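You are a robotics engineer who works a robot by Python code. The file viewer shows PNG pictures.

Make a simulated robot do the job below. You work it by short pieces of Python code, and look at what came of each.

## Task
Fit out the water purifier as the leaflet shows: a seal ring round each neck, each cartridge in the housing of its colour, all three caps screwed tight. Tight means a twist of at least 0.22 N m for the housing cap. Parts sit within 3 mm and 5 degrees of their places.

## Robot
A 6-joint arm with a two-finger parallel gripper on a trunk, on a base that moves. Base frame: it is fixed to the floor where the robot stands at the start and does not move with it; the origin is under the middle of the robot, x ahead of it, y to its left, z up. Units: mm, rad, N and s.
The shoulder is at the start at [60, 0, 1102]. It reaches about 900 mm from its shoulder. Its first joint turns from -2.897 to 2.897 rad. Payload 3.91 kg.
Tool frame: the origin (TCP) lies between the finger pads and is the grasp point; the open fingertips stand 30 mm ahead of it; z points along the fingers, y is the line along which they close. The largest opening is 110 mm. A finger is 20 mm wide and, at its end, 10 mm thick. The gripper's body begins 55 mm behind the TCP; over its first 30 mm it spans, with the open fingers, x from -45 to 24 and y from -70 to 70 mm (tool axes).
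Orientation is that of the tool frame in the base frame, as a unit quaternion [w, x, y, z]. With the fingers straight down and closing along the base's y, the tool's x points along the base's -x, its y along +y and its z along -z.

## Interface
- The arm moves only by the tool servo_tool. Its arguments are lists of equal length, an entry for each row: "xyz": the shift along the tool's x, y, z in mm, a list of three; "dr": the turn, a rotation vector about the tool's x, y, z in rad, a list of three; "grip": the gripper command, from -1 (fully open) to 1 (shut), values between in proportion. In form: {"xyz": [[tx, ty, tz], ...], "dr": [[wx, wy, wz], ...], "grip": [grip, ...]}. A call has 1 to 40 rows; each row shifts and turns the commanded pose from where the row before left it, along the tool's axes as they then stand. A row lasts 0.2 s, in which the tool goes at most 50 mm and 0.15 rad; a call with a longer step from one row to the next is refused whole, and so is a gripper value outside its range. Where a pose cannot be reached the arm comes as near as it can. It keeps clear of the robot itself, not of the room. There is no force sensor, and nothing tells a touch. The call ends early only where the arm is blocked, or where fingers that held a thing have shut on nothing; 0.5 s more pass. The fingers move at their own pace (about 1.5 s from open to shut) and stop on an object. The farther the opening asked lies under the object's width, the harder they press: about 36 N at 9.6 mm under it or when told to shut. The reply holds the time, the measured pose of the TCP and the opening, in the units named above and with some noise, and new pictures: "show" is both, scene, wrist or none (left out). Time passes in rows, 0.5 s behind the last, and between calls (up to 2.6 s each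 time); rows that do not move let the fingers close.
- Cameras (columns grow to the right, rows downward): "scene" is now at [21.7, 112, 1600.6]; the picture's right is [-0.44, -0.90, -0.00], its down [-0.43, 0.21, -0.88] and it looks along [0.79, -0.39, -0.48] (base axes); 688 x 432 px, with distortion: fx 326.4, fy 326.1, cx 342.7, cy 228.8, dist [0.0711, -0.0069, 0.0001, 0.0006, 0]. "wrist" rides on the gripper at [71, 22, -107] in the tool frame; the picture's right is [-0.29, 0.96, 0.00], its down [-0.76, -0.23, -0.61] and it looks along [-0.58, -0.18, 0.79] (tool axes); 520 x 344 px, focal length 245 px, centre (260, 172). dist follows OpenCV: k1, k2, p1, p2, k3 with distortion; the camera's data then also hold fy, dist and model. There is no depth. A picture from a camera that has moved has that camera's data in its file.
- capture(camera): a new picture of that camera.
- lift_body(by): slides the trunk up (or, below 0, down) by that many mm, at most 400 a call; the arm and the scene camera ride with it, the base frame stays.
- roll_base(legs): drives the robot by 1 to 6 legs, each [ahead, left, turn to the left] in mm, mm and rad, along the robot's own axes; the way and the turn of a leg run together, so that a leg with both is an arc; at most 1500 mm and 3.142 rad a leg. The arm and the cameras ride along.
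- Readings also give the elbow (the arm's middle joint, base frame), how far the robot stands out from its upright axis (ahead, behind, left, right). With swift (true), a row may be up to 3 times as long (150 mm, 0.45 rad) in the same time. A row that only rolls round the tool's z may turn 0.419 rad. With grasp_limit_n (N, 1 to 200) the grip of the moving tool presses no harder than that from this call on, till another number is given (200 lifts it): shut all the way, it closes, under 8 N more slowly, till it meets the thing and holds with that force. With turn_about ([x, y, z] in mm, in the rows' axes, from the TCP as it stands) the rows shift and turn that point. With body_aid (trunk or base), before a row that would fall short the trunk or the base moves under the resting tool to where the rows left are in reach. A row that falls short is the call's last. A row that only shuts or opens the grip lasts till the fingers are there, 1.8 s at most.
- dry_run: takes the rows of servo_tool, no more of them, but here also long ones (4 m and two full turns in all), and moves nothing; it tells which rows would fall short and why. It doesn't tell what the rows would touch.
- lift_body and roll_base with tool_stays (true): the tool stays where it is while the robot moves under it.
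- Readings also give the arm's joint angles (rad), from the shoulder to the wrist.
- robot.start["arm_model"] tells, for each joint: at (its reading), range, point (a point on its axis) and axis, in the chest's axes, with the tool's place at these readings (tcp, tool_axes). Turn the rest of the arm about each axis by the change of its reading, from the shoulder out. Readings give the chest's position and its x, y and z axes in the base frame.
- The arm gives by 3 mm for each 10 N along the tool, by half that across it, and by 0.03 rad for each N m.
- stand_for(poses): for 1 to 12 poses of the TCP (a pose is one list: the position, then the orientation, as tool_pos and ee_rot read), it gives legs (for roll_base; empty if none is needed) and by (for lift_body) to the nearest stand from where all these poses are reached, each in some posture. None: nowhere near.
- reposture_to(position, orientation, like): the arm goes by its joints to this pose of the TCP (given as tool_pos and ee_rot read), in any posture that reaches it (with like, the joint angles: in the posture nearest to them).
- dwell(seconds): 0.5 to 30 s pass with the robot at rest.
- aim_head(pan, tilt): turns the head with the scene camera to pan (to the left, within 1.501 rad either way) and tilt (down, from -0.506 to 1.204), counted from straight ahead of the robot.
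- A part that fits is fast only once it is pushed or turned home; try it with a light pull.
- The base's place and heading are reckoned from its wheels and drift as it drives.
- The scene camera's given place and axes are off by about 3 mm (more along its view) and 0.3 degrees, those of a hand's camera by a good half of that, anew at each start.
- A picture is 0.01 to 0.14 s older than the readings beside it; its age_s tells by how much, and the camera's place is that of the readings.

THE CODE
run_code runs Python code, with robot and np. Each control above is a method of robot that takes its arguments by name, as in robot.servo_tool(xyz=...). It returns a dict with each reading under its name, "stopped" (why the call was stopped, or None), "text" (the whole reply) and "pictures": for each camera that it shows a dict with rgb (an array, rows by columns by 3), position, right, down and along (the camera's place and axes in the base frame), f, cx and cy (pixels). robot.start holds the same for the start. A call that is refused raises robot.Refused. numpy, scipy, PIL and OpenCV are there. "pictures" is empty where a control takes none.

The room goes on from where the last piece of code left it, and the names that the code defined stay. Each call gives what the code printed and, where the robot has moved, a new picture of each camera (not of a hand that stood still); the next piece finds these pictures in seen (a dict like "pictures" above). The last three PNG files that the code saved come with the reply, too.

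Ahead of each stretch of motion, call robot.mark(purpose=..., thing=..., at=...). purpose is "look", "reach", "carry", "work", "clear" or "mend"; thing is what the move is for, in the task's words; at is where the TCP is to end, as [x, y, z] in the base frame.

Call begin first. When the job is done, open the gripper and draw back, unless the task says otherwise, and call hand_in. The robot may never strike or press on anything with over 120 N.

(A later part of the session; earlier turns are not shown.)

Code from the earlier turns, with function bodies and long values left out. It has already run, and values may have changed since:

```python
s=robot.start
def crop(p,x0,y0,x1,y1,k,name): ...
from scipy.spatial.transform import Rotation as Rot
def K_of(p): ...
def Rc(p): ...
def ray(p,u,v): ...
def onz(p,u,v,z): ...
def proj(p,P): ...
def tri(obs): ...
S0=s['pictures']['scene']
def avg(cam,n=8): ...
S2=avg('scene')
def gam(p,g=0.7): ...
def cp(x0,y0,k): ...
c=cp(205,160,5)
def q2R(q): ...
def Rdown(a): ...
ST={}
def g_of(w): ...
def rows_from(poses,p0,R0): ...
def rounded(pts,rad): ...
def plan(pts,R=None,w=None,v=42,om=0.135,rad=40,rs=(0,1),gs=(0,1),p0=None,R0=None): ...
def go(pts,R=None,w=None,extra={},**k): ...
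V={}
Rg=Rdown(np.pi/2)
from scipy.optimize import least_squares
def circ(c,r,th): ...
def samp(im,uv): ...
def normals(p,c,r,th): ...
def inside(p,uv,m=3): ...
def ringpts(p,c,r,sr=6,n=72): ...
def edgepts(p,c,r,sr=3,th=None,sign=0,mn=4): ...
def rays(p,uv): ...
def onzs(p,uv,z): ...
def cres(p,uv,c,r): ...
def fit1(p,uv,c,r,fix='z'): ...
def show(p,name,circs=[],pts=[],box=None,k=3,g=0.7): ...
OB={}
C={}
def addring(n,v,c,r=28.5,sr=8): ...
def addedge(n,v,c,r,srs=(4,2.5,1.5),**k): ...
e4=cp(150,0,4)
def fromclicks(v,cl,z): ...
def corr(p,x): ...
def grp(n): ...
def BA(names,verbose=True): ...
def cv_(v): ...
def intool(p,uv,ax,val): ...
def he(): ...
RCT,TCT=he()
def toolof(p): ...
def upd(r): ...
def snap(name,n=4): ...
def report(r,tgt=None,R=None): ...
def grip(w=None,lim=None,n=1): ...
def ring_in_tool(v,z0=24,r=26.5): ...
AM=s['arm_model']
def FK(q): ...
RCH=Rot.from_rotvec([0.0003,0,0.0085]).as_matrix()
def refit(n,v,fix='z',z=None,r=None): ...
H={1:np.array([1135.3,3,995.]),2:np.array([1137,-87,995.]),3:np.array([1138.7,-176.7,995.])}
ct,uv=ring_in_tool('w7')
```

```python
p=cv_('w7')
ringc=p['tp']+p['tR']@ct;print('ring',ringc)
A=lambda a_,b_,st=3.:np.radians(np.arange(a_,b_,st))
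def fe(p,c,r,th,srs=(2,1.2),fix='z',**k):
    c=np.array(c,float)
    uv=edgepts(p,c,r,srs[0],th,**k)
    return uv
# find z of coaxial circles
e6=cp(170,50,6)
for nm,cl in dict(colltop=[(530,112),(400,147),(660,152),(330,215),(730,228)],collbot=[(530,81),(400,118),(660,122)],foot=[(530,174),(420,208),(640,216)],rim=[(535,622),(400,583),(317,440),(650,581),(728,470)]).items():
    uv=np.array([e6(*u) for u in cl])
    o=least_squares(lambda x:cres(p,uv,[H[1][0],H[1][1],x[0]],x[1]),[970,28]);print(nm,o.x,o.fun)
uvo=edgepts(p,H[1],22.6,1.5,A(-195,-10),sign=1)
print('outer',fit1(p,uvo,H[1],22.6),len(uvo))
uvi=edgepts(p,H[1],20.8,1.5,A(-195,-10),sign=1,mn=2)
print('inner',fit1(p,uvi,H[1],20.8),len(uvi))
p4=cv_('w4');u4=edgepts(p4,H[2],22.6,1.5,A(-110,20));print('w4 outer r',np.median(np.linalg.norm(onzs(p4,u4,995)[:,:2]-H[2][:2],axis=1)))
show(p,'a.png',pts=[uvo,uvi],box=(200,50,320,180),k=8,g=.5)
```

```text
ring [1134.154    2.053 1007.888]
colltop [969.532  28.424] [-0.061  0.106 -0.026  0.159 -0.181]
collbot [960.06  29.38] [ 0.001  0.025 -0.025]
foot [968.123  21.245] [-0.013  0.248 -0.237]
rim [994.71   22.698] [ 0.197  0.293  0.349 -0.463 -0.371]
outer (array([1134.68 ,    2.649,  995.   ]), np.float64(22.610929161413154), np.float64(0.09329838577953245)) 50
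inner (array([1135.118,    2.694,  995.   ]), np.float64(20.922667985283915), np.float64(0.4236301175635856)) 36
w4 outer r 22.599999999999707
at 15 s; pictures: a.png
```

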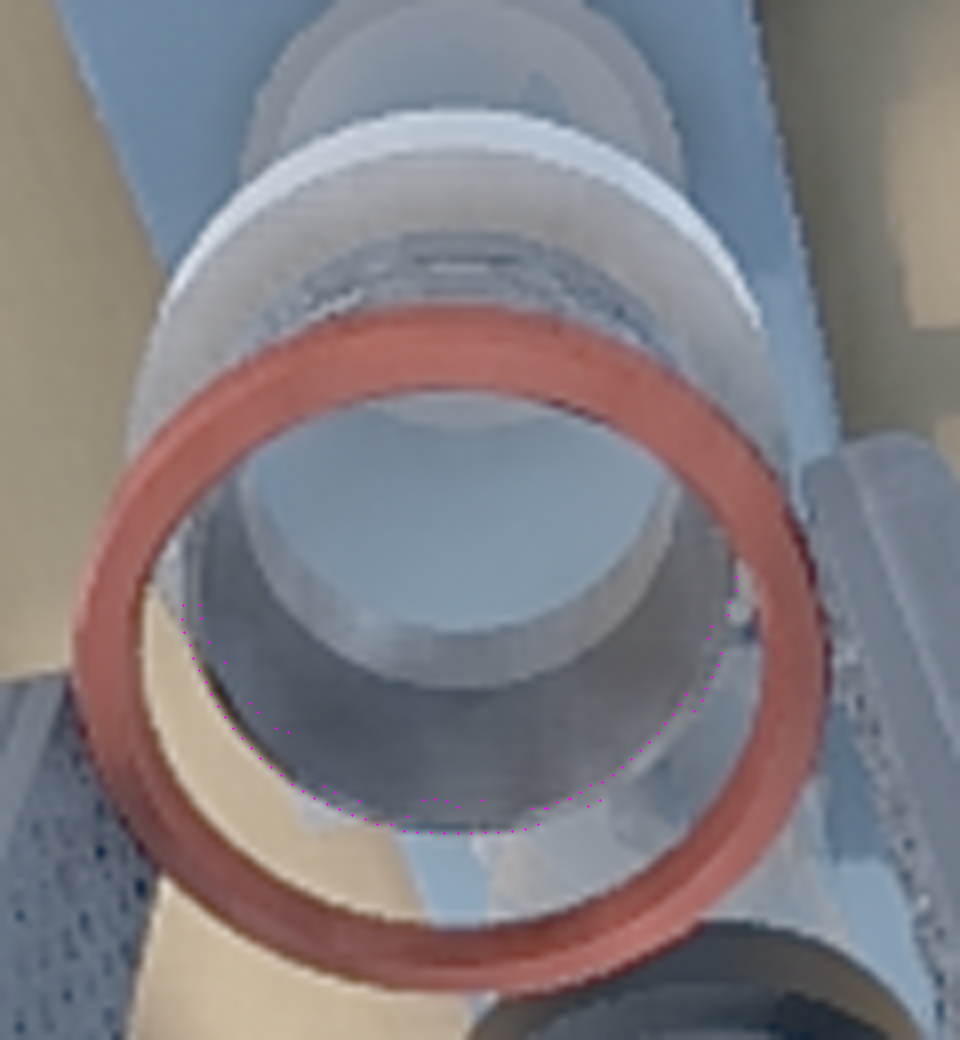

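```python
go([[1135.3,1.8,1023]],Rg,v=8)
snap('w8');ct,uv=ring_in_tool('w8');p=cv_('w8');print('ring',p['tp']+p['tR']@ct)
uvo=edgepts(p,H[1],22.6,2.5,A(-170,-20),sign=1);print('outer',fit1(p,uvo,H[1],22.6),len(uvo))
show(p,'a.png',pts=[uvo],box=(190,60,330,190),k=7,g=.5)
```

```text
t 16.3 p [1134.8    1.5 1024.1] read [1133.2, 3.6, 1023.7] err [-0.5 -0.3  1.1] rerr(mrad) [ -1.1 -10.1  -3. ] w 57.2 q [-0.195  0.778  0.     1.176  0.     1.176  1.778] chest z 1103.1 stop None
ring in tool [ 0.96  -0.607 24.727] 0.2 71 with tilt [ 0.727 -0.786 25.269] [-1.116 -1.4  ]
ring [1134.479    2.475  999.333]
outer (array([1135.039,    1.433,  995.   ]), np.float64(22.578010600571123), np.float64(0.11787563737125825)) 50
at 16 s; pictures: scene, wrist, a.png
```

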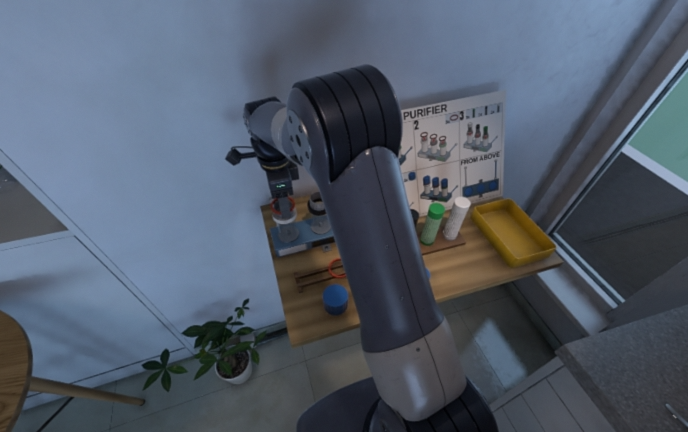

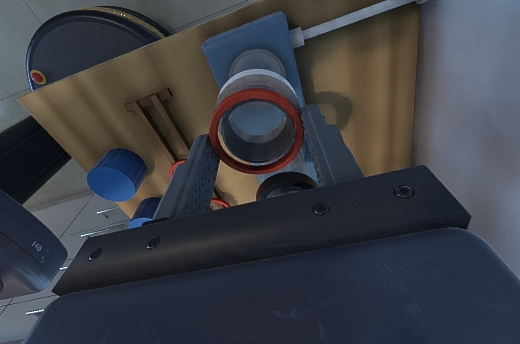

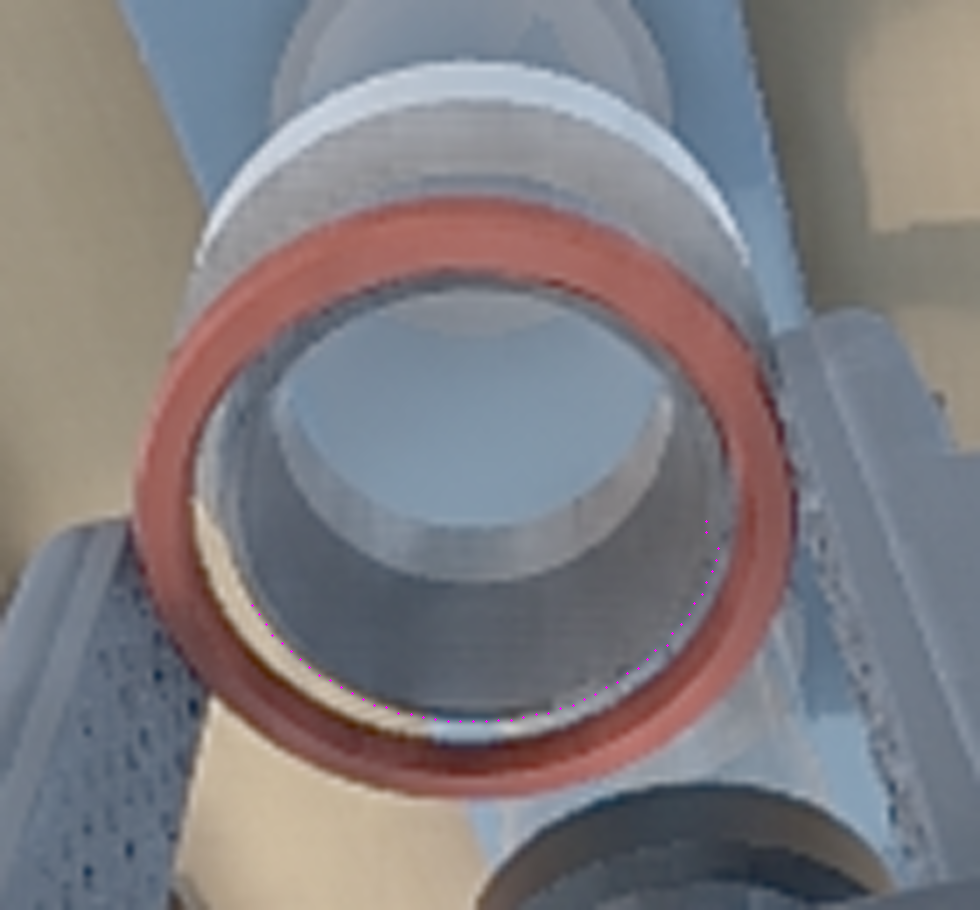

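```python
def start(k):
    p0=ST['cp']+k*(ST['p']-ST['cp']);R0=ST['cR']@Rot.from_rotvec(k*Rot.from_matrix(ST['cR'].T@ST['R']).as_rotvec()).as_matrix();return p0,R0
def go(pts,R=None,w=None,extra={},kf=.5,rel=False,**k):
    p0,R0=start(kf)
    if rel: pts=[p0+np.array(x,float) for x in pts]
    rows,poses=plan(pts,ST['cR'] if R is None else R,w,p0=p0,R0=R0,**k)
    r=robot.servo_tool(**rows,**extra);upd(r);ST['g']=rows['grip'][-1];ST['cp'],ST['cR']=poses[-1]
    report(r,*poses[-1]);return r
go([[.5,-.8,-2],[.5,-.8,-21.5]],Rg,rel=True,v=6,rad=1)
snap('w9');ct,uv=ring_in_tool('w9');p=cv_('w9');print('ring',p['tp']+p['tR']@ct)
show(p,'a.png',circs=[(H[1],22.6),(H[1]-[0,0,23],29)],box=(190,60,330,200),k=7,g=.5)
```

```text
t 17.7 p [1135.7    1.4 1005.5] read [1135.1, 2.4, 1004.8] err [0.1 0.5 3.4] rerr(mrad) [ 0.1 -0.9 -4.9] w 57.2 q [-0.192  0.81   0.     1.18   0.005  1.148  1.773] chest z 1103.3 stop None
ring in tool [ 1.922 -0.213 22.136] 0.06 28 with tilt [ 1.835 -0.305 22.625] [0.567 0.554]
ring [1135.51     3.333  983.339]
at 18 s; pictures: scene, wrist, a.png
```

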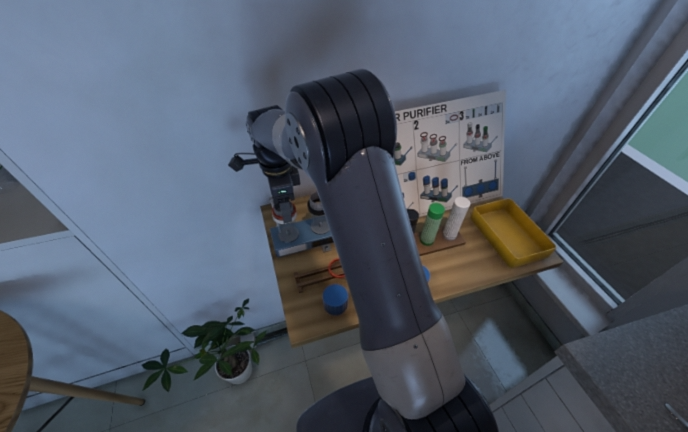

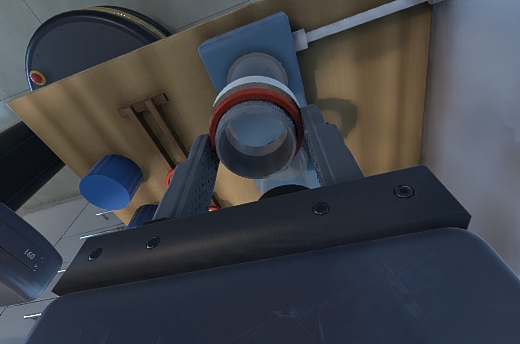

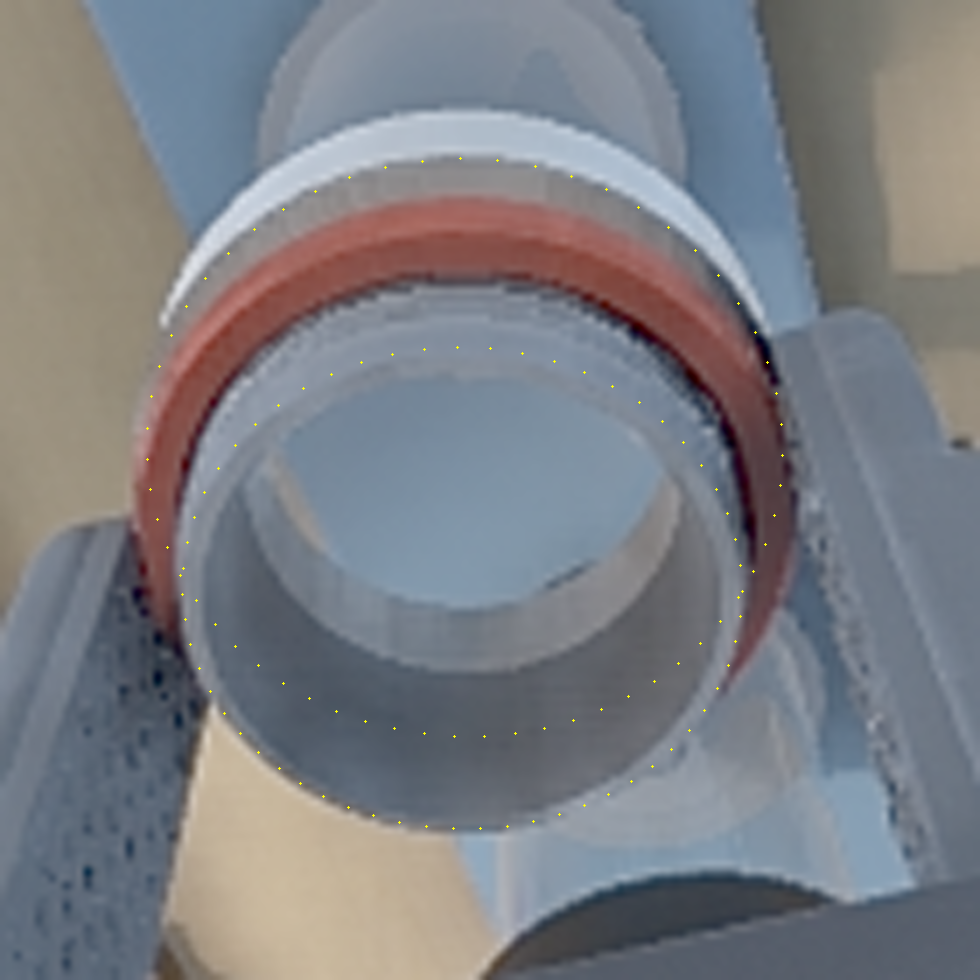

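```python
robot.mark(purpose="clear",thing="seal ring on the white neck",at=[1135,1,1050])
grip(w=74)
snap('w10');p=cv_('w10')
uv,ws=ringpts(p,H[1]-[0,0,20],26.5,12);print(len(uv),fit1(p,uv,H[1]-[0,0,20],26.5,'r'))
show(p,'a.png',circs=[(H[1],22.6),(H[1]-[0,0,23],29)],box=(190,60,330,200),k=7,g=.5)
```

```text
t 18.5 p [1136.     1.5 1001.5] read [1135.9, 1.7, 1002.3] err [ 0.5  0.6 -0.5] rerr(mrad) [ 0.8 -0.4 -3.7] w 74.4 q [-0.192  0.815  0.     1.182  0.003  1.145  1.773] chest z 1103.1 stop None
35 (array([1134.992,    4.163,  979.86 ]), 26.5, np.float64(0.11420687037025078))
at 19 s; pictures: scene, wrist, a.png
```

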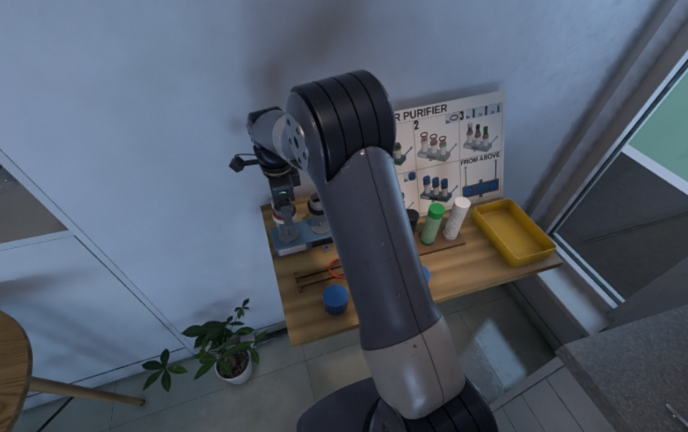

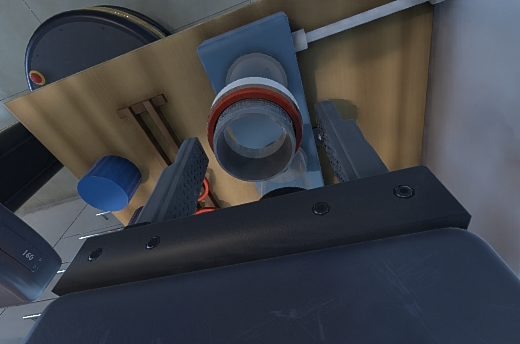

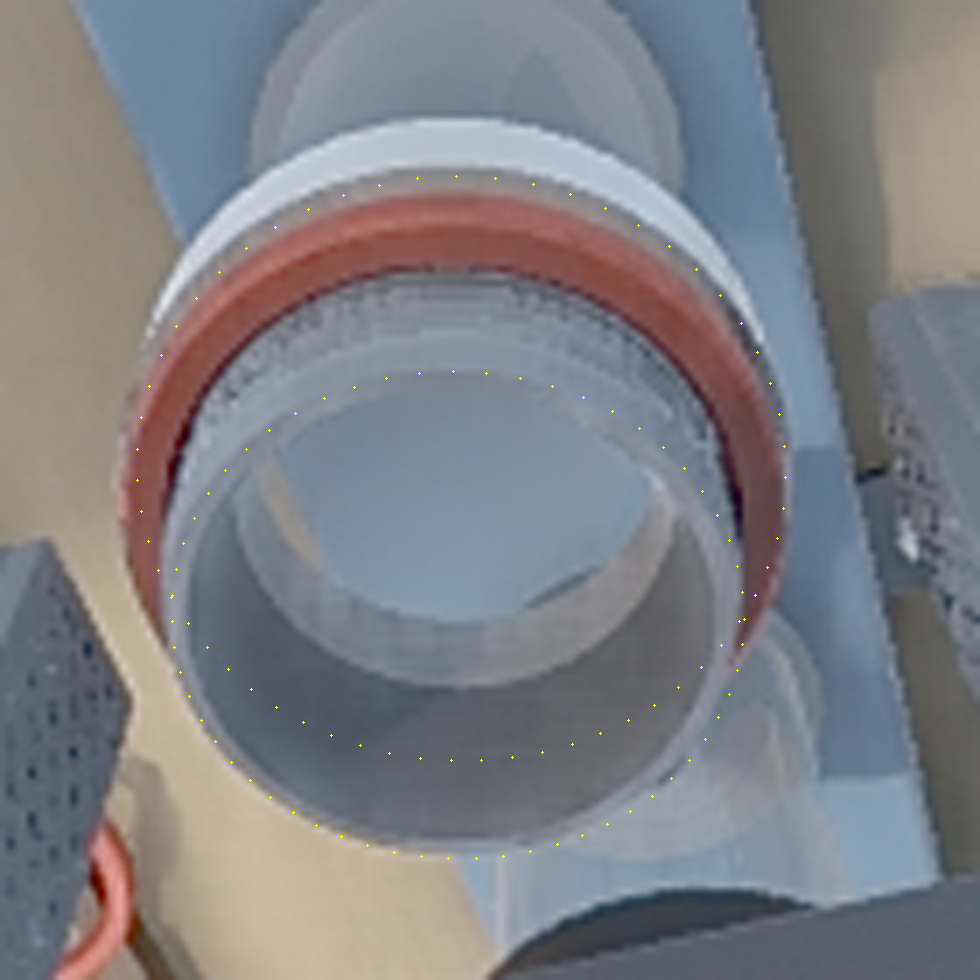

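```python
robot.mark(purpose="reach",thing="second seal ring",at=[1005,-101,889])
go([[1135.5,1,1068],[1004.8,-101.3,1050],[1004.8,-101.3,889.5]],Rg,rad=55)
snap('w11');ct,uv=ring_in_tool('w11')
if np.linalg.norm(ct-[0,-.6,24.5])<2.5:
    grip(lim=14)
    snap('w12');ct,uv=ring_in_tool('w12')
```

```text
t 21.1 p [1003.4 -100.   890. ] read [1003.4, -99.4, 889.3] err [-1.4  1.3  0.5] rerr(mrad) [ 1.6  2.5 -5. ] w 74.4 q [-0.005  0.757  0.     1.777  0.007  0.609  1.583] chest z 1103.1 stop None
ring in tool [-0.907  1.299 23.555] 0.2 72 with tilt [-1.282  1.187 24.377] [ 0.335 -1.526]
t 22.8 p [1004.3  -99.7  890.1] read [1003.8, -99.2, 888.8] err [-0.5  1.6  0.6] rerr(mrad) [-0.6  4.5 -2.7] w 57.1 q [-0.009  0.759  0.     1.772  0.003  0.614  1.588] chest z 1103.1 stop None
ring in tool [-1.256 -0.541 23.837] 0.19 67 with tilt [-1.745 -0.754 24.777] [-0.687 -2.302]
at 23 s; pictures: scene, wrist
```

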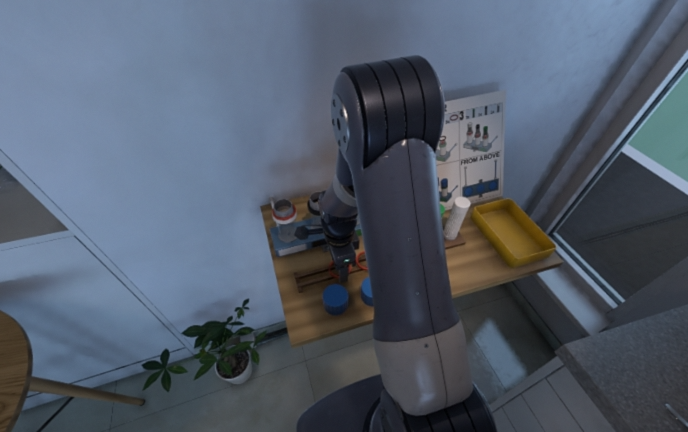

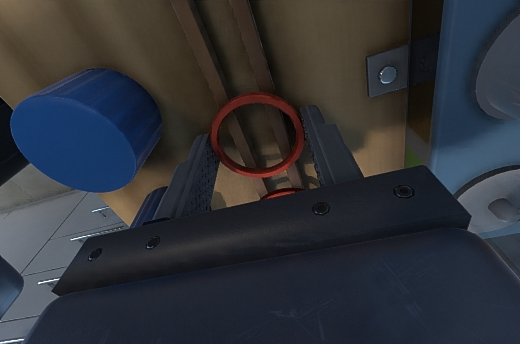

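```python
H[1]=np.array([1135.2,2.6,995.])
def ring_over(i,v):
    t=H[i]-Rg@ct;x,y=t[:2];p0=ST['cp']
    go([[p0[0]+6,p0[1],1065],[x,y,1065],[x,y,t[2]+6]],Rg,rad=70)
    snap(v);c2,uv=ring_in_tool(v);p=cv_(v);rc=p['tp']+p['tR']@c2
    uvo=edgepts(p,H[i],22.6,3,A(-175,-15),sign=1);c_,r_,e=fit1(p,uvo,H[i],22.6)
    print('ring',rc,'neck',c_,r_,e,len(uvo),'off',c_-rc)
    show(p,'a.png',pts=[uvo],box=(190,60,330,190),k=7,g=.5);OB['out%d'%i,v]=uvo
    return c_-rc
robot.mark(purpose="carry",thing="seal ring to the black housing's neck",at=[1137,-86,1005])
off=ring_over(2,'w13')
```

```text
t 25.3 p [1137.3  -85.1 1025.8] read [1135.5, -84.7, 1025.1] err [-0.3  0.6  1. ] rerr(mrad) [-2.7  2.  -3.7] w 57.1 q [-0.031  0.761  0.     1.201  0.002  1.18   1.613] chest z 1103.1 stop None
ring in tool [-1.063 -0.472 23.534] 0.29 65 with tilt [-1.622 -0.728 24.684] [-0.327 -2.427]
ring [1136.752  -86.247 1002.306] neck [1137.158  -86.287  995.   ] 22.863363559442885 0.2828440811185211 54 off [ 0.406 -0.04  -7.306]
at 25 s; pictures: scene, wrist, a.png
```

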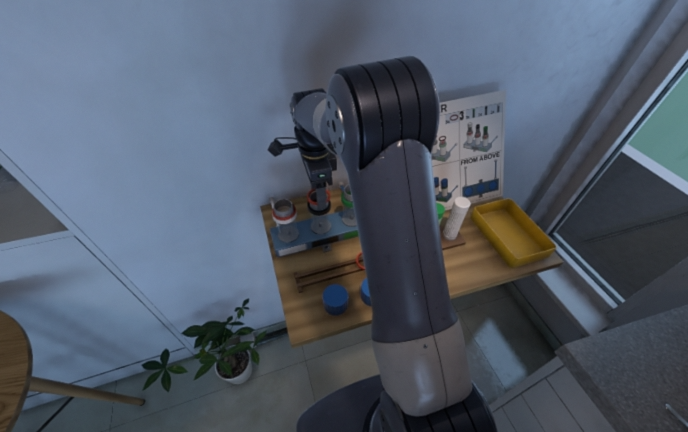

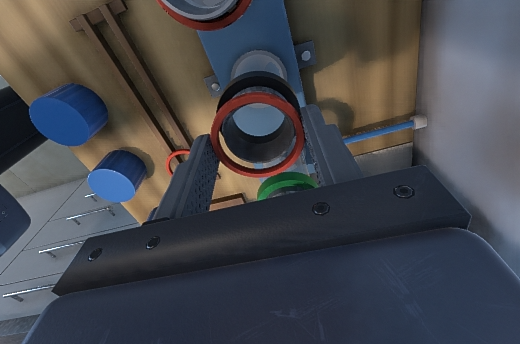

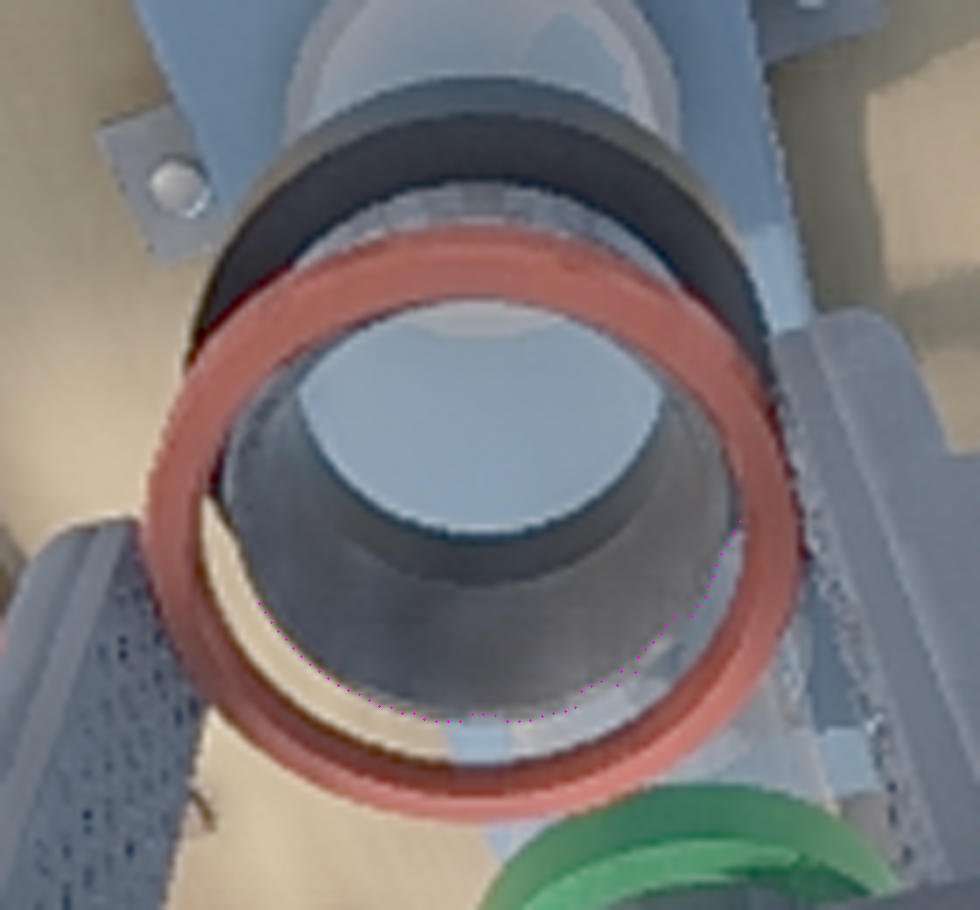

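```python
def ring_down(i,off,v,nm):
    dz=1005.5-start(.5)[0][2]
    go([[off[0],off[1],-3],[off[0],off[1],dz]],Rg,rel=True,v=7,rad=1)
    snap(v+'a');c2,uv=ring_in_tool(v+'a')
    if abs(c2[2]-ct[2]+2.5)>3: print('check!');return False
    robot.mark(purpose="clear",thing="seal ring on the %s neck"%nm,at=(H[i]+[0,0,55]).tolist())
    grip(w=74)
    snap(v);p=cv_(v)
    uv,ws=ringpts(p,H[i]-[0,0,17],26.5,12);print(len(uv),fit1(p,uv,H[i]-[0,0,20],26.5,'r'))
    show(p,'a.png',circs=[(H[i],22.6)],box=(190,60,330,200),k=7,g=.5);return True
ring_down(2,[.3,.2],'w14','black')
```

```text
t 26.8 p [1137.7  -86.1 1004.3] read [1136.0, -84.9, 1004.4] err [ 0.  -0.9 -1.2] rerr(mrad) [ 0.6 -1.2  3.3] w 57.1 q [-0.03   0.787  0.     1.223  0.003  1.129  1.604] chest z 1103.2 stop None
ring in tool [-0.074 -0.23  21.802] 0.08 28 with tilt [ 0.254 -0.057 18.733] [ 1.055 -5.551]
t 27.3 p [1138.4  -86.1 1003.4] read [1135.7, -85.7, 1005.3] err [ 0.7 -0.9 -2.1] rerr(mrad) [ 0.5 -1.4  1.7] w 74.6 q [-0.03   0.789  0.     1.222  0.003  1.129  1.604] chest z 1103.1 stop None
35 (array([1138.353,  -85.276,  980.534]), 26.5, np.float64(0.18280262026557662))
at 27 s; pictures: scene, wrist, a.png
```

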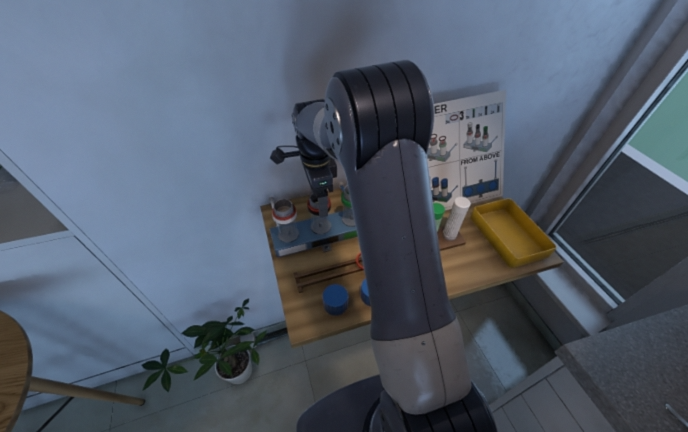

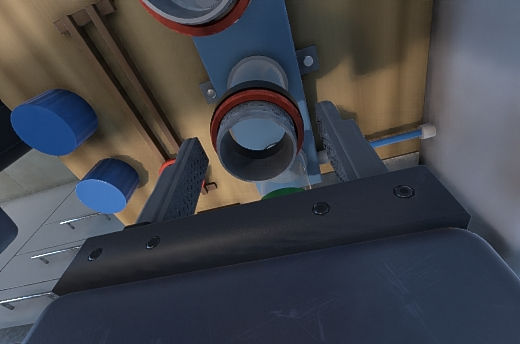

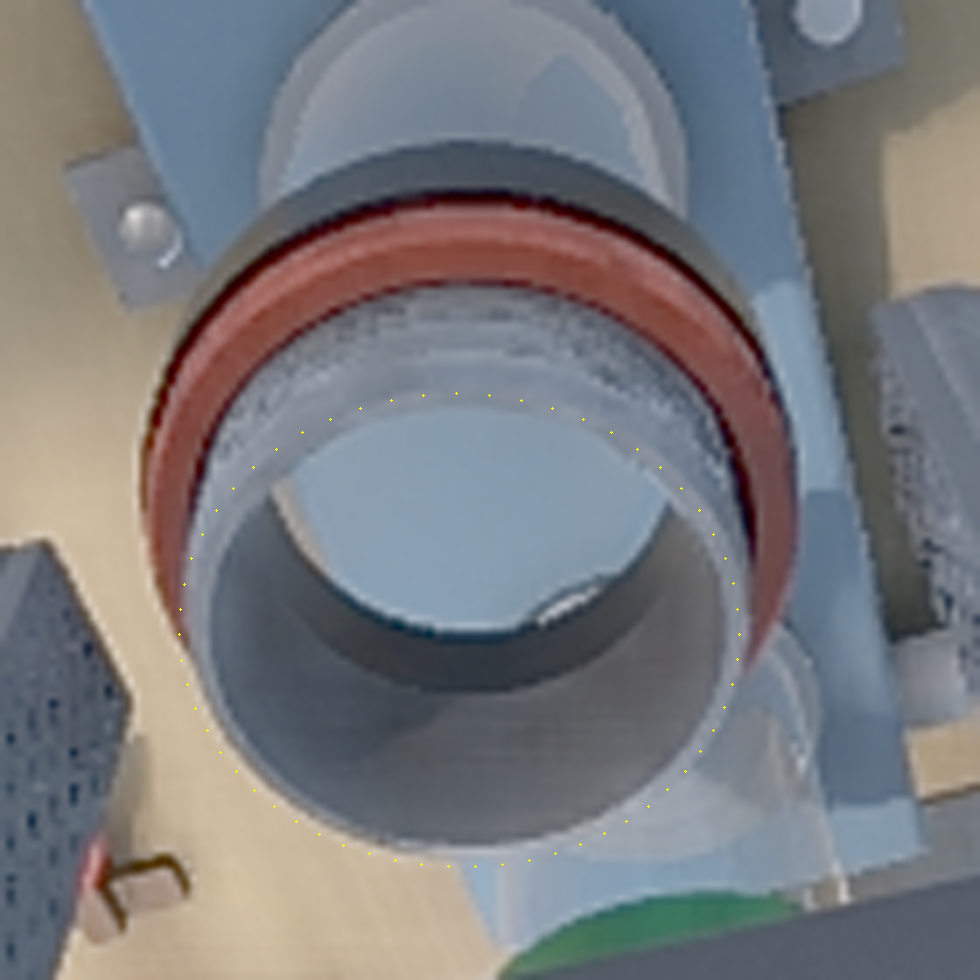

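```python
robot.mark(purpose="reach",thing="third seal ring",at=[1006.5,-176,889])
go([[1137.5,-86,1068],[1007,-176.3,1050],[1007,-176.3,890]],Rg,rad=55)
snap('w15');ct,uv=ring_in_tool('w15')
if np.linalg.norm(ct-[0,-.6,24.5])<2.8:
    grip(lim=14)
    snap('w16');ct,uv=ring_in_tool('w16')
    if 55<ST['w']<60:
        robot.mark(purpose="carry",thing="seal ring to the green housing's neck",at=[1139,-176,1005])
        H[3]=np.array([1139,-176.2,995.])
        off=ring_over(3,'w17')
```

```text
t 30.0 p [1005.3 -177.1  888.3] read [1006.3, -176.5, 888.6] err [-1.7 -0.8 -1.7] rerr(mrad) [ 4.1 -2.   2.5] w 74.6 q [0.185 0.768 0.    1.749 0.01  0.621 1.382] chest z 1103.1 stop None
ring in tool [ 0.763  0.371 23.812] 0.2 72 with tilt [ 0.342  0.23  24.72 ] [ 0.307 -1.978]
t 31.2 p [1005.8 -177.7  889.4] read [1006.2, -176.7, 888.9] err [-1.2 -1.4 -0.6] rerr(mrad) [ 1.6 -0.5  4.4] w 57.1 q [0.185 0.768 0.    1.747 0.007 0.625 1.386] chest z 1103.2 stop None
ring in tool [ 0.486 -0.562 24.723] 0.29 68 with tilt [ 0.101 -0.781 25.509] [-1.041 -2.263]
t 34.1 p [1138.7 -175.7 1026. ] read [1136.8, -176.3, 1025.5] err [-0.9  1.   0.3] rerr(mrad) [ 1.4 -3.1  2.4] w 57.1 q [0.14  0.773 0.    1.178 0.005 1.19  1.435] chest z 1103.1 stop None
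ring in tool [ 0.546 -0.619 24.511] 0.15 64 with tilt [ 0.146 -0.803 25.272] [ 0.114 -1.953]
ring [1138.115 -175.118 1001.518] neck [1139.12  -176.597  995.   ] 22.56675976364864 0.15717497189522112 53 off [ 1.004 -1.479 -6.518]
at 34 s; pictures: scene, wrist, a.png
```

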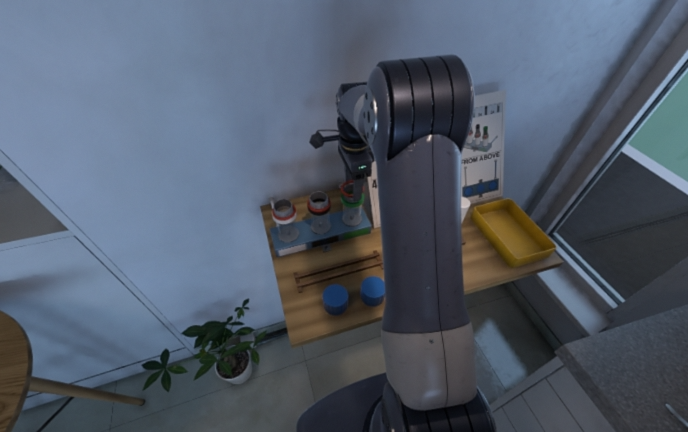

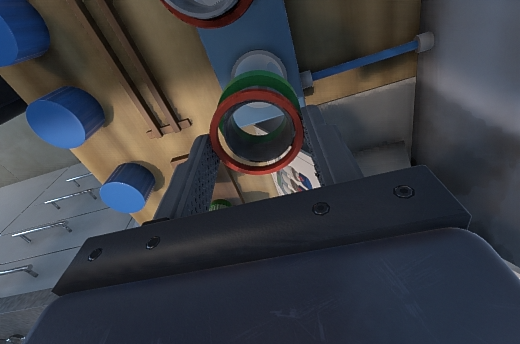

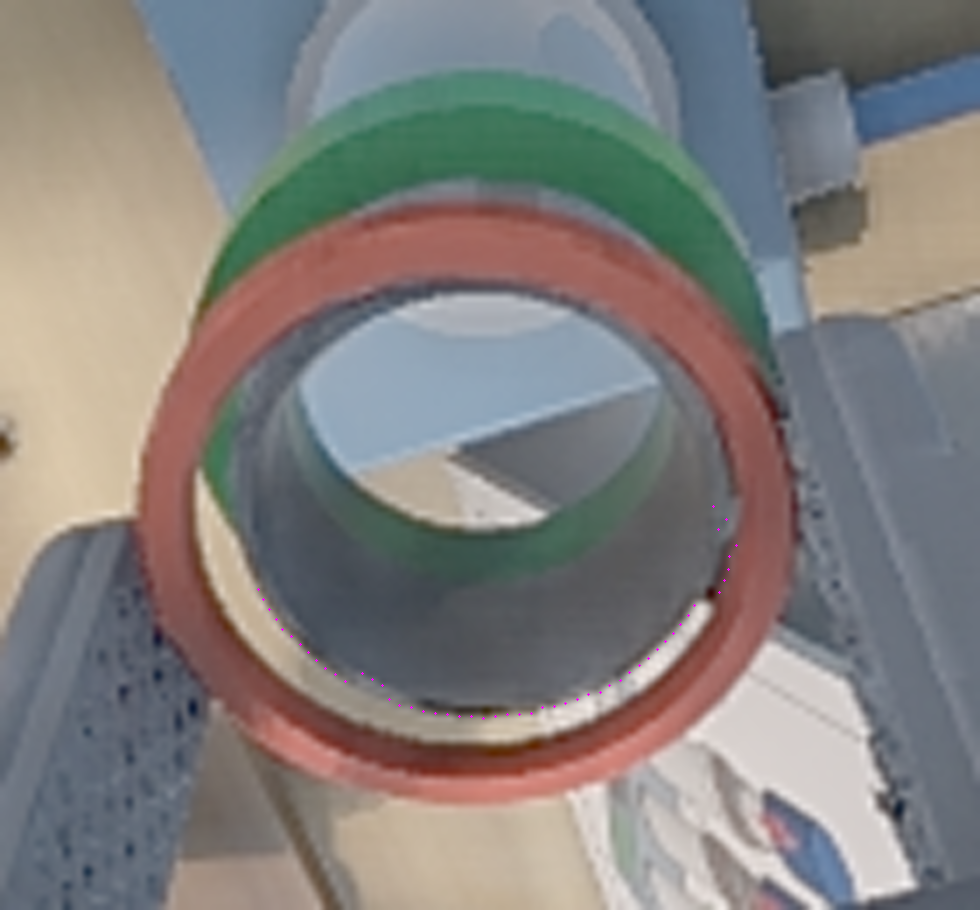

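```python
ring_down(3,[.9,-1.1],'w18','green')
p=cv_('s2')
for n in ('black','green','white'): print(n,refit(n,'s2',z=988.2))
# leaflet corners
for uv0,uv2 in [(c(405,130),(355+33/7,85+229/7)),(c(835,53),(355+1055/7,85+33/7)),(c(484,487),(355+133/7,85+1002/7))]:
    print('leaflet',tri([(S0,*uv0),(S2,*uv2)]))
print(onz(cv_('w3'),*e4(846,378),849))
```

```text
t 35.4 p [1140.  -177.2 1007.3] read [1140.9, -176.1, 1005.0] err [0.  0.1 1.8] rerr(mrad) [ 1.7 -0.8  2.9] w 57.1 q [0.143 0.803 0.    1.189 0.005 1.148 1.433] chest z 1103.1 stop None
ring in tool [ 1.145 -0.285 23.262] 0.11 29 with tilt [ 1.168 -0.383 22.478] [ 2.433 -1.408]
t 36.2 p [1139.9 -176.  1005.6] read [1141.0, -175.6, 1005.2] err [-0.2  1.3  0.1] rerr(mrad) [ 1.  -0.3 -5.9] w 74.3 q [0.141 0.803 0.    1.189 0.005 1.15  1.442] chest z 1103.1 stop None
36 (array([1139.39 , -173.849,  979.173]), 26.5, np.float64(0.11704691041627793))
black (array([1022.469, -285.326,  988.2  ]), np.float64(18.851135191072412), np.float64(0.08029738760201396))
green (array([1023.243, -353.804,  988.2  ]), np.float64(18.60892877577051), np.float64(0.0847576216907791))
white (array([1023.78 , -422.742,  988.2  ]), np.float64(18.96571484475821), np.float64(0.1593001915586036))
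leaflet (array([1277.825, -242.257, 1109.597]), [array([-0.7,  0.3]), array([ 1.2, -0.5])])
leaflet (array([1277.823, -659.959, 1114.912]), [array([-0.2,  0.3]), array([ 0.5, -0.5])])
leaflet (array([1117.801, -239.642,  851.378]), [array([-0.1,  0. ]), array([ 0.1, -0. ])])
[1117.054 -236.974  849.   ]
at 36 s; pictures: scene, wrist, a.png
```

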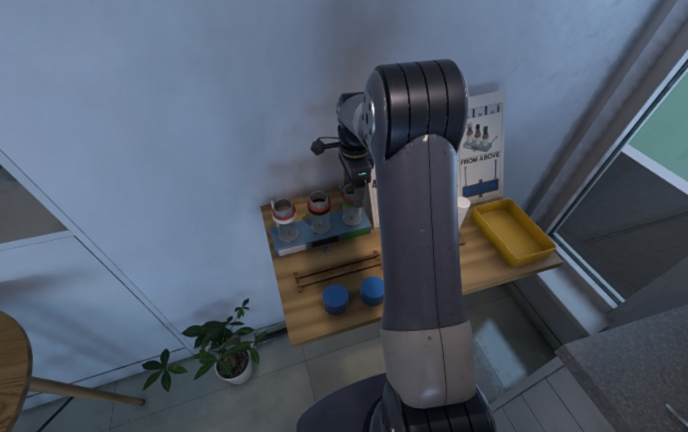

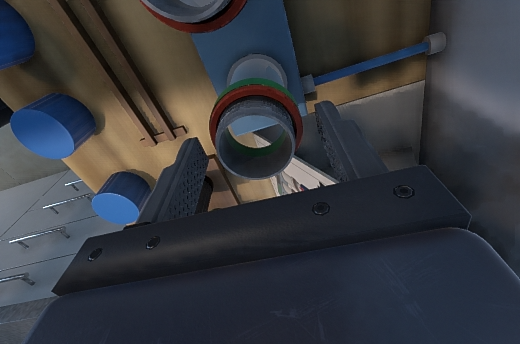

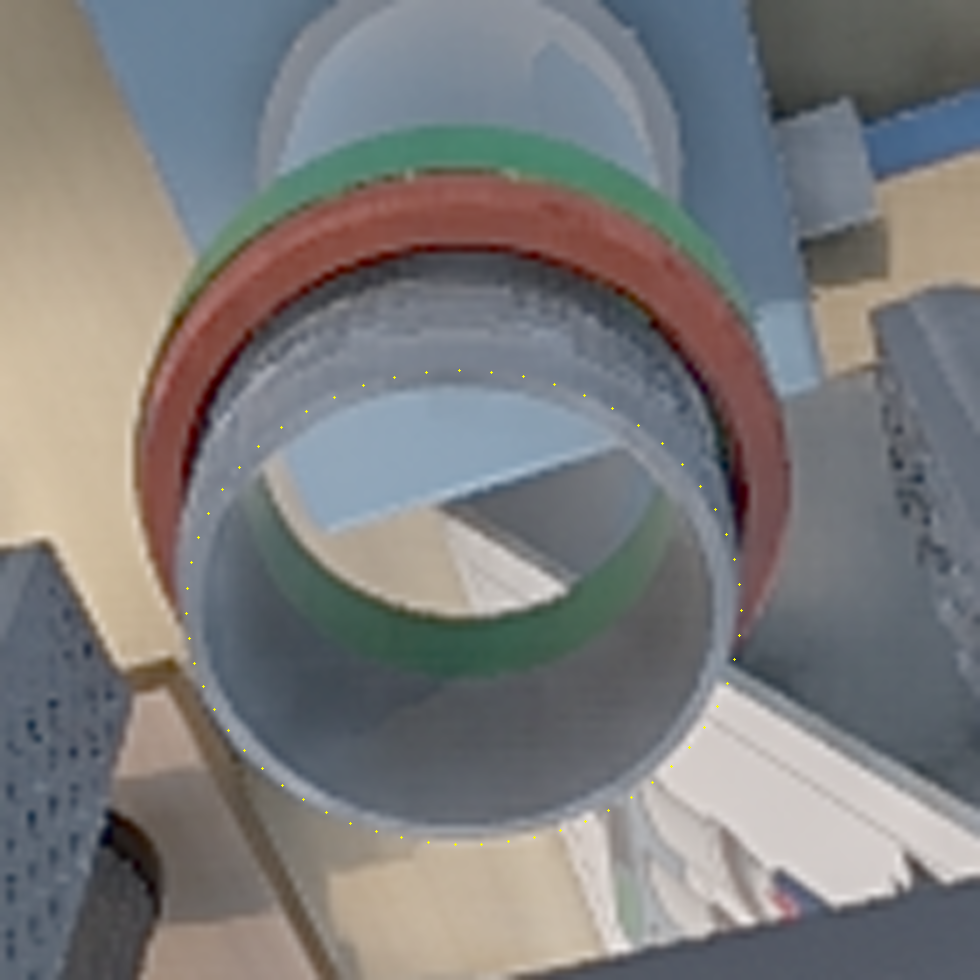

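```python
robot.mark(purpose="reach",thing="black cartridge",at=[1022.5,-285.5,999])
go([[1139.5,-177,1072],[1022.5,-285.5,1072],[1022.5,-285.5,1035]],Rg,rad=45,w=58,gs=(.35,1))
snap('w19');p=cv_('w19')
CT={'black':np.array([1022.5,-285.5,988.2]),'green':np.array([1023.2,-353.8,988.2]),'white':np.array([1023.8,-422.7,988.2])}
show(p,'a.png',circs=[(CT['black'],18.9),(CT['black']-[0,0,132],18.9),(CT['green'],18.9),(CT['green']-[0,0,132],18.9)],box=(170,30,360,220),k=6,g=.5)
```

```text
t 39.0 p [1023.6 -285.4 1034. ] read [1023.3, -285.4, 1033.0] err [ 1.1  0.1 -1. ] rerr(mrad) [ 5.3 -2.8  5.9] w 57.1 q [0.421 0.567 0.    1.499 0.009 1.075 1.15 ] chest z 1102.0 stop None
at 39 s; pictures: scene, wrist, a.png
```

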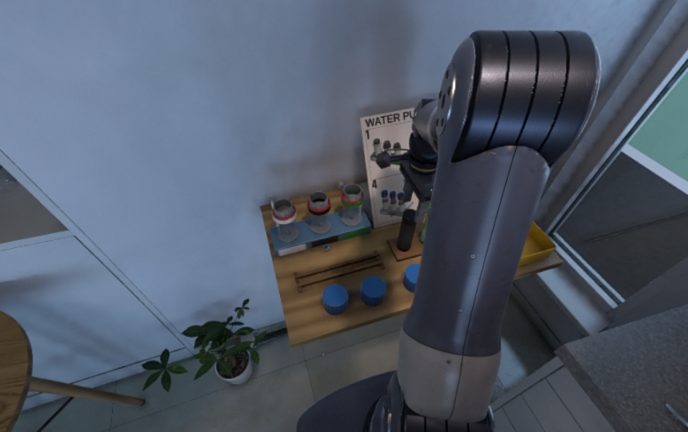

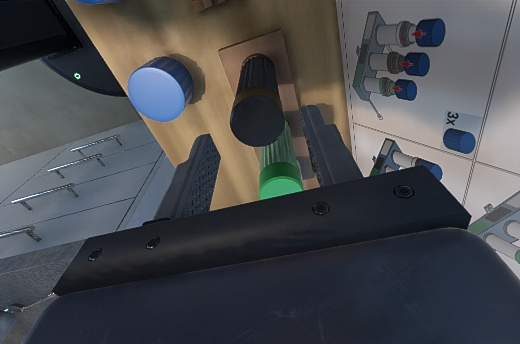

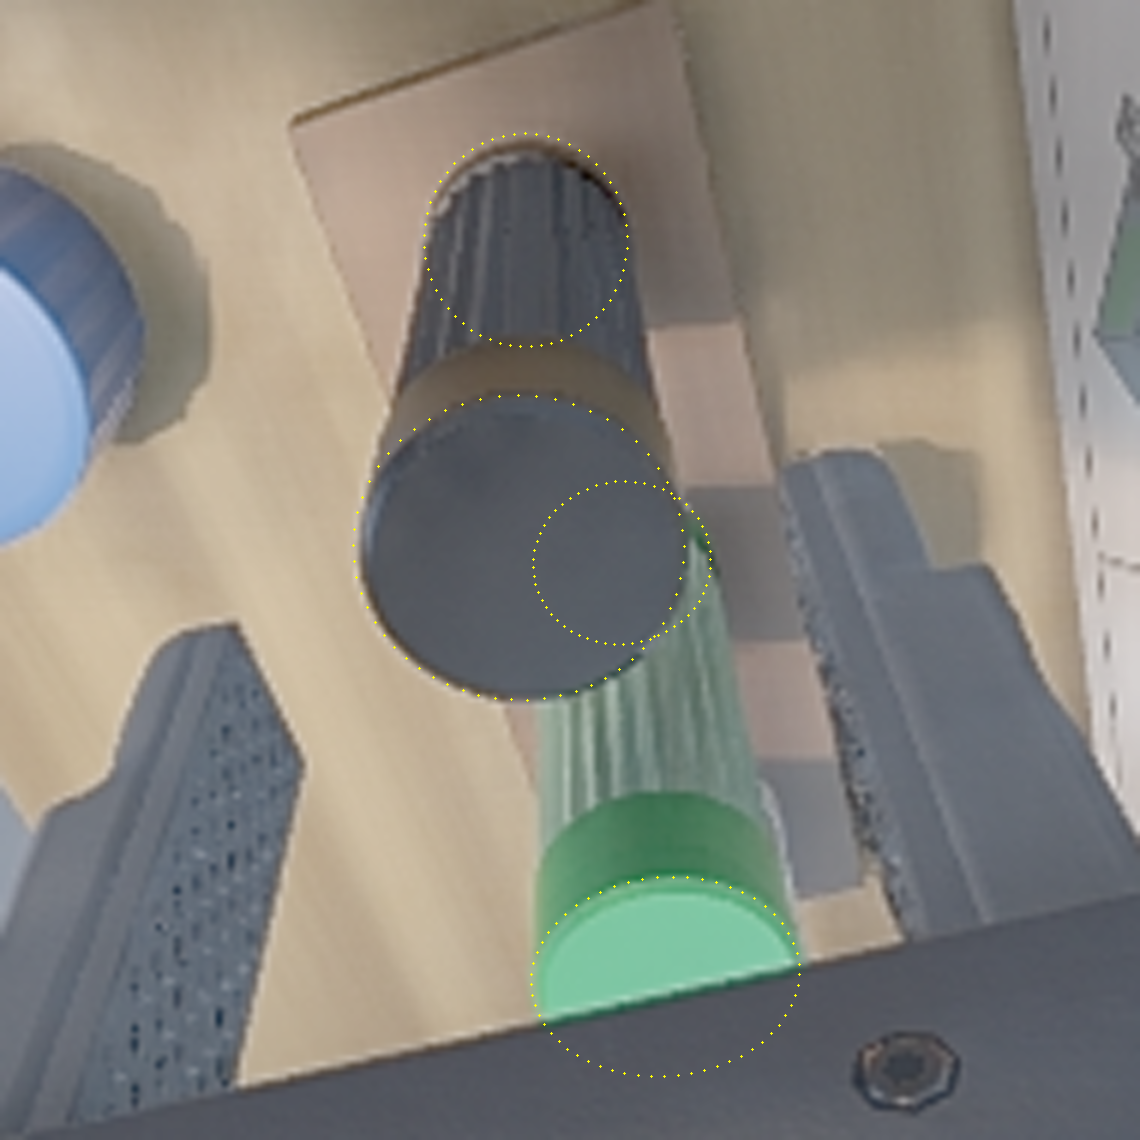

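```python
def addedge2(n,v,c,r,srs=(3,2,1.2),th=None,sign=0,mn=4):
    p=cv_(v);c=np.array(c,float)
    for sr in srs:
        uv=edgepts(p,c,r,sr,th,sign,mn);c,r,e=fit1(p,uv,c,r)
    uv=uv[abs(cres(p,uv,c,r))<.5]
    OB[n,v]=uv;C.setdefault(n,(c,r));print(n,v,c,round(r,2),round(e,2),len(uv));return c,r
addedge2('black','w19',CT['black'],18.9)
addedge2('cap3','w19',*C['cap3'])
for v in ('w7','w8'): addedge2('cap1',v,*C['cap1'])
addedge2('cap1','w13',*C['cap1']);addedge2('cap2','w13',*C['cap2']);addedge2('cap2','w17',*C['cap2']);addedge2('cap3','w17',*C['cap3']);addedge2('cap1','w12',*C['cap1'],srs=(4,3,2))
for n,v in (('ring2','w11'),('ring3','w15')):
    OB[n,v]=ringpts(cv_(v),C[n][0],26.5,12)[0]
BA(['ring1','ring2','ring3','cap1','cap2','cap3','black'])
print(he()[1],TCT,Rot.from_matrix(he()[0]@RCT.T).as_rotvec()*1000)
```

```text
black w19 [1023.047 -285.858  988.2  ] 19.0 0.12 62
cap3 w19 [ 917.207 -271.188  891.986] 28.55 0.13 63
cap1 w7 [917.878 -65.684 891.855] 28.86 0.17 64
cap1 w8 [918.442 -66.496 891.855] 28.88 0.13 67
cap1 w13 [918.468 -65.018 891.855] 29.02 0.21 62
cap2 w13 [ 913.903 -157.46   892.232] 28.97 0.1 64
cap2 w17 [ 915.593 -157.362  892.232] 28.69 0.18 64
cap3 w17 [ 918.035 -270.313  891.986] 28.82 0.1 68
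cap1 w12 [917.087 -66.076 891.855] 29.19 0.22 57
ring1 [1003.   -26.3  865.4] 26.48 [0.7 0.8 1.9]
ring2 [1004.6 -101.3  865.2] 26.48 [0.7 0.8 1.9]
ring3 [1006.3 -176.1  864.9] 26.48 [0.6 0.7 1.9]
cap1 [918.8 -65.2 892.5] 28.74 [0.7 0.8 1.8]
cap2 [ 914.  -157.7  892.3] 28.74 [0.7 0.7 1.9]
cap3 [ 916.7 -271.   892. ] 28.74 [0.6 0.7 1.9]
black [1022.6 -286.1  987.6] 19.0 [0.6 0.6 1.9]
wrist [ 1.799  0.151 -0.62 ] [-1.125  2.711  0.201] sd [0.759 1.173 1.626] [1.325 1.219 1.438] scene [0.481 0.558 2.206] [-4.033  0.129  2.889] rms 0.2103457979871448
s2 [0.013 0.015 0.014] [-0.232  0.007  0.166]
w11 [ 0.11  -0.273  0.556] [0.582 0.121 0.031]
w12 [ 0.008 -0.734  0.191] [0.534 0.375 0.555]
w13 [-0.182  0.17   0.191] [-0.161  0.357 -0.191]
w15 [ 0.457 -0.097 -0.331] [0.306 0.367 0.041]
w17 [-0.27   0.475 -0.287] [-0.504 -0.815 -1.073]
w19 [-0.199  0.003 -0.177] [ 0.006 -0.524 -0.195]
w2 [ 0.026  0.147 -0.132] [-0.797  0.818  1.198]
w3 [ 0.077 -0.195 -0.121] [ 0.256 -0.022  0.038]
w4 [-0.23   0.204 -0.214] [-0.345 -0.289 -0.761]
w5 [0.537 0.662 0.377] [-0.683  0.559  0.115]
w7 [ 0.176 -0.059  0.027] [ 0.105  0.267 -0.022]
w8 [-0.31  -0.286 -0.097] [ 0.521 -0.781  0.296]
[  70.756   21.568 -108.198] [  71.104   21.15  -107.902] [-0.107 -1.758 -0.455]
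at 39 s; pictures: none, as the robot has not moved
```

```python
RCT,TCT=he();ST['p'],ST['R']=toolof(V['w19'])
CT['black']=np.array([1022.6,-286.1,987.6])
for n in ('green','white'): CT[n]=refit(n,'s2',z=987.6)[0]
print(CT)
def toolcam(v):
    p=cv_(v);q=dict(p);q['position']=p['tR'].T@(p['position']-p['tp']);M=p['tR'].T@Rc(p);q['right'],q['down'],q['along']=M.T;return q
def cart_in_tool(v,top=(0,0,11),L=132,name='a.png',bot=None):
    q=toolcam(v);c=np.array(top,float)
    for sr in (5,3,1.5):
        uv=edgepts(q,c,19,sr,np.r_[A(-60,60),A(110,250)]);c,_,e=fit1(q,uv,c,19,'r')
    b_=c+[0,0,L] if bot is None else np.array(bot,float)
    for sr in (3,2,1.5):
        ub=edgepts(q,b_,19,sr,A(-55,90,4))
        o=least_squares(lambda x:cres(q,ub,[x[0],x[1],c[2]+L],19),b_[:2],loss='soft_l1',f_scale=.3);b_=np.r_[o.x,c[2]+L]
    print('top',c,round(e,2),len(uv),'bot',b_,np.median(abs(o.fun)).round(2),len(ub))
    show(q,name,pts=[uv,ub],box=(200,50,320,200),k=7,g=.5);return c,b_
go([CT['black']+[0,0,11]],Rg,v=22)
grip(lim=25)
snap('w20');ctop,cbot=cart_in_tool('w20')
```

```text
{'black': array([1022.6, -286.1,  987.6]), 'green': array([1023.312, -354.366,  987.6  ]), 'white': array([1023.736, -423.253,  987.6  ])}
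t 39.8 p [1023.2 -286.2  997.8] read [1023.0, -286.0, 998.3] err [ 0.6 -0.1 -0.8] rerr(mrad) [-0.3  2.3 -4. ] w 57.1 q [ 0.417  0.627  0.     1.532 -0.002  0.984  1.168] chest z 1102.0 stop None
t 41.0 p [1022.9 -284.9  998.9] read [1022.7, -285.5, 998.0] err [0.3 1.2 0.3] rerr(mrad) [-2.   0.6 -7.1] w 37.0 q [ 0.415  0.623  0.     1.534 -0.002  0.984  1.169] chest z 1102.0 stop None
top [-0.66  -0.344 10.352] 0.18 81 bot [ -1.138  -0.876 142.352] 0.12 36
at 41 s; pictures: scene, wrist, a.png
```

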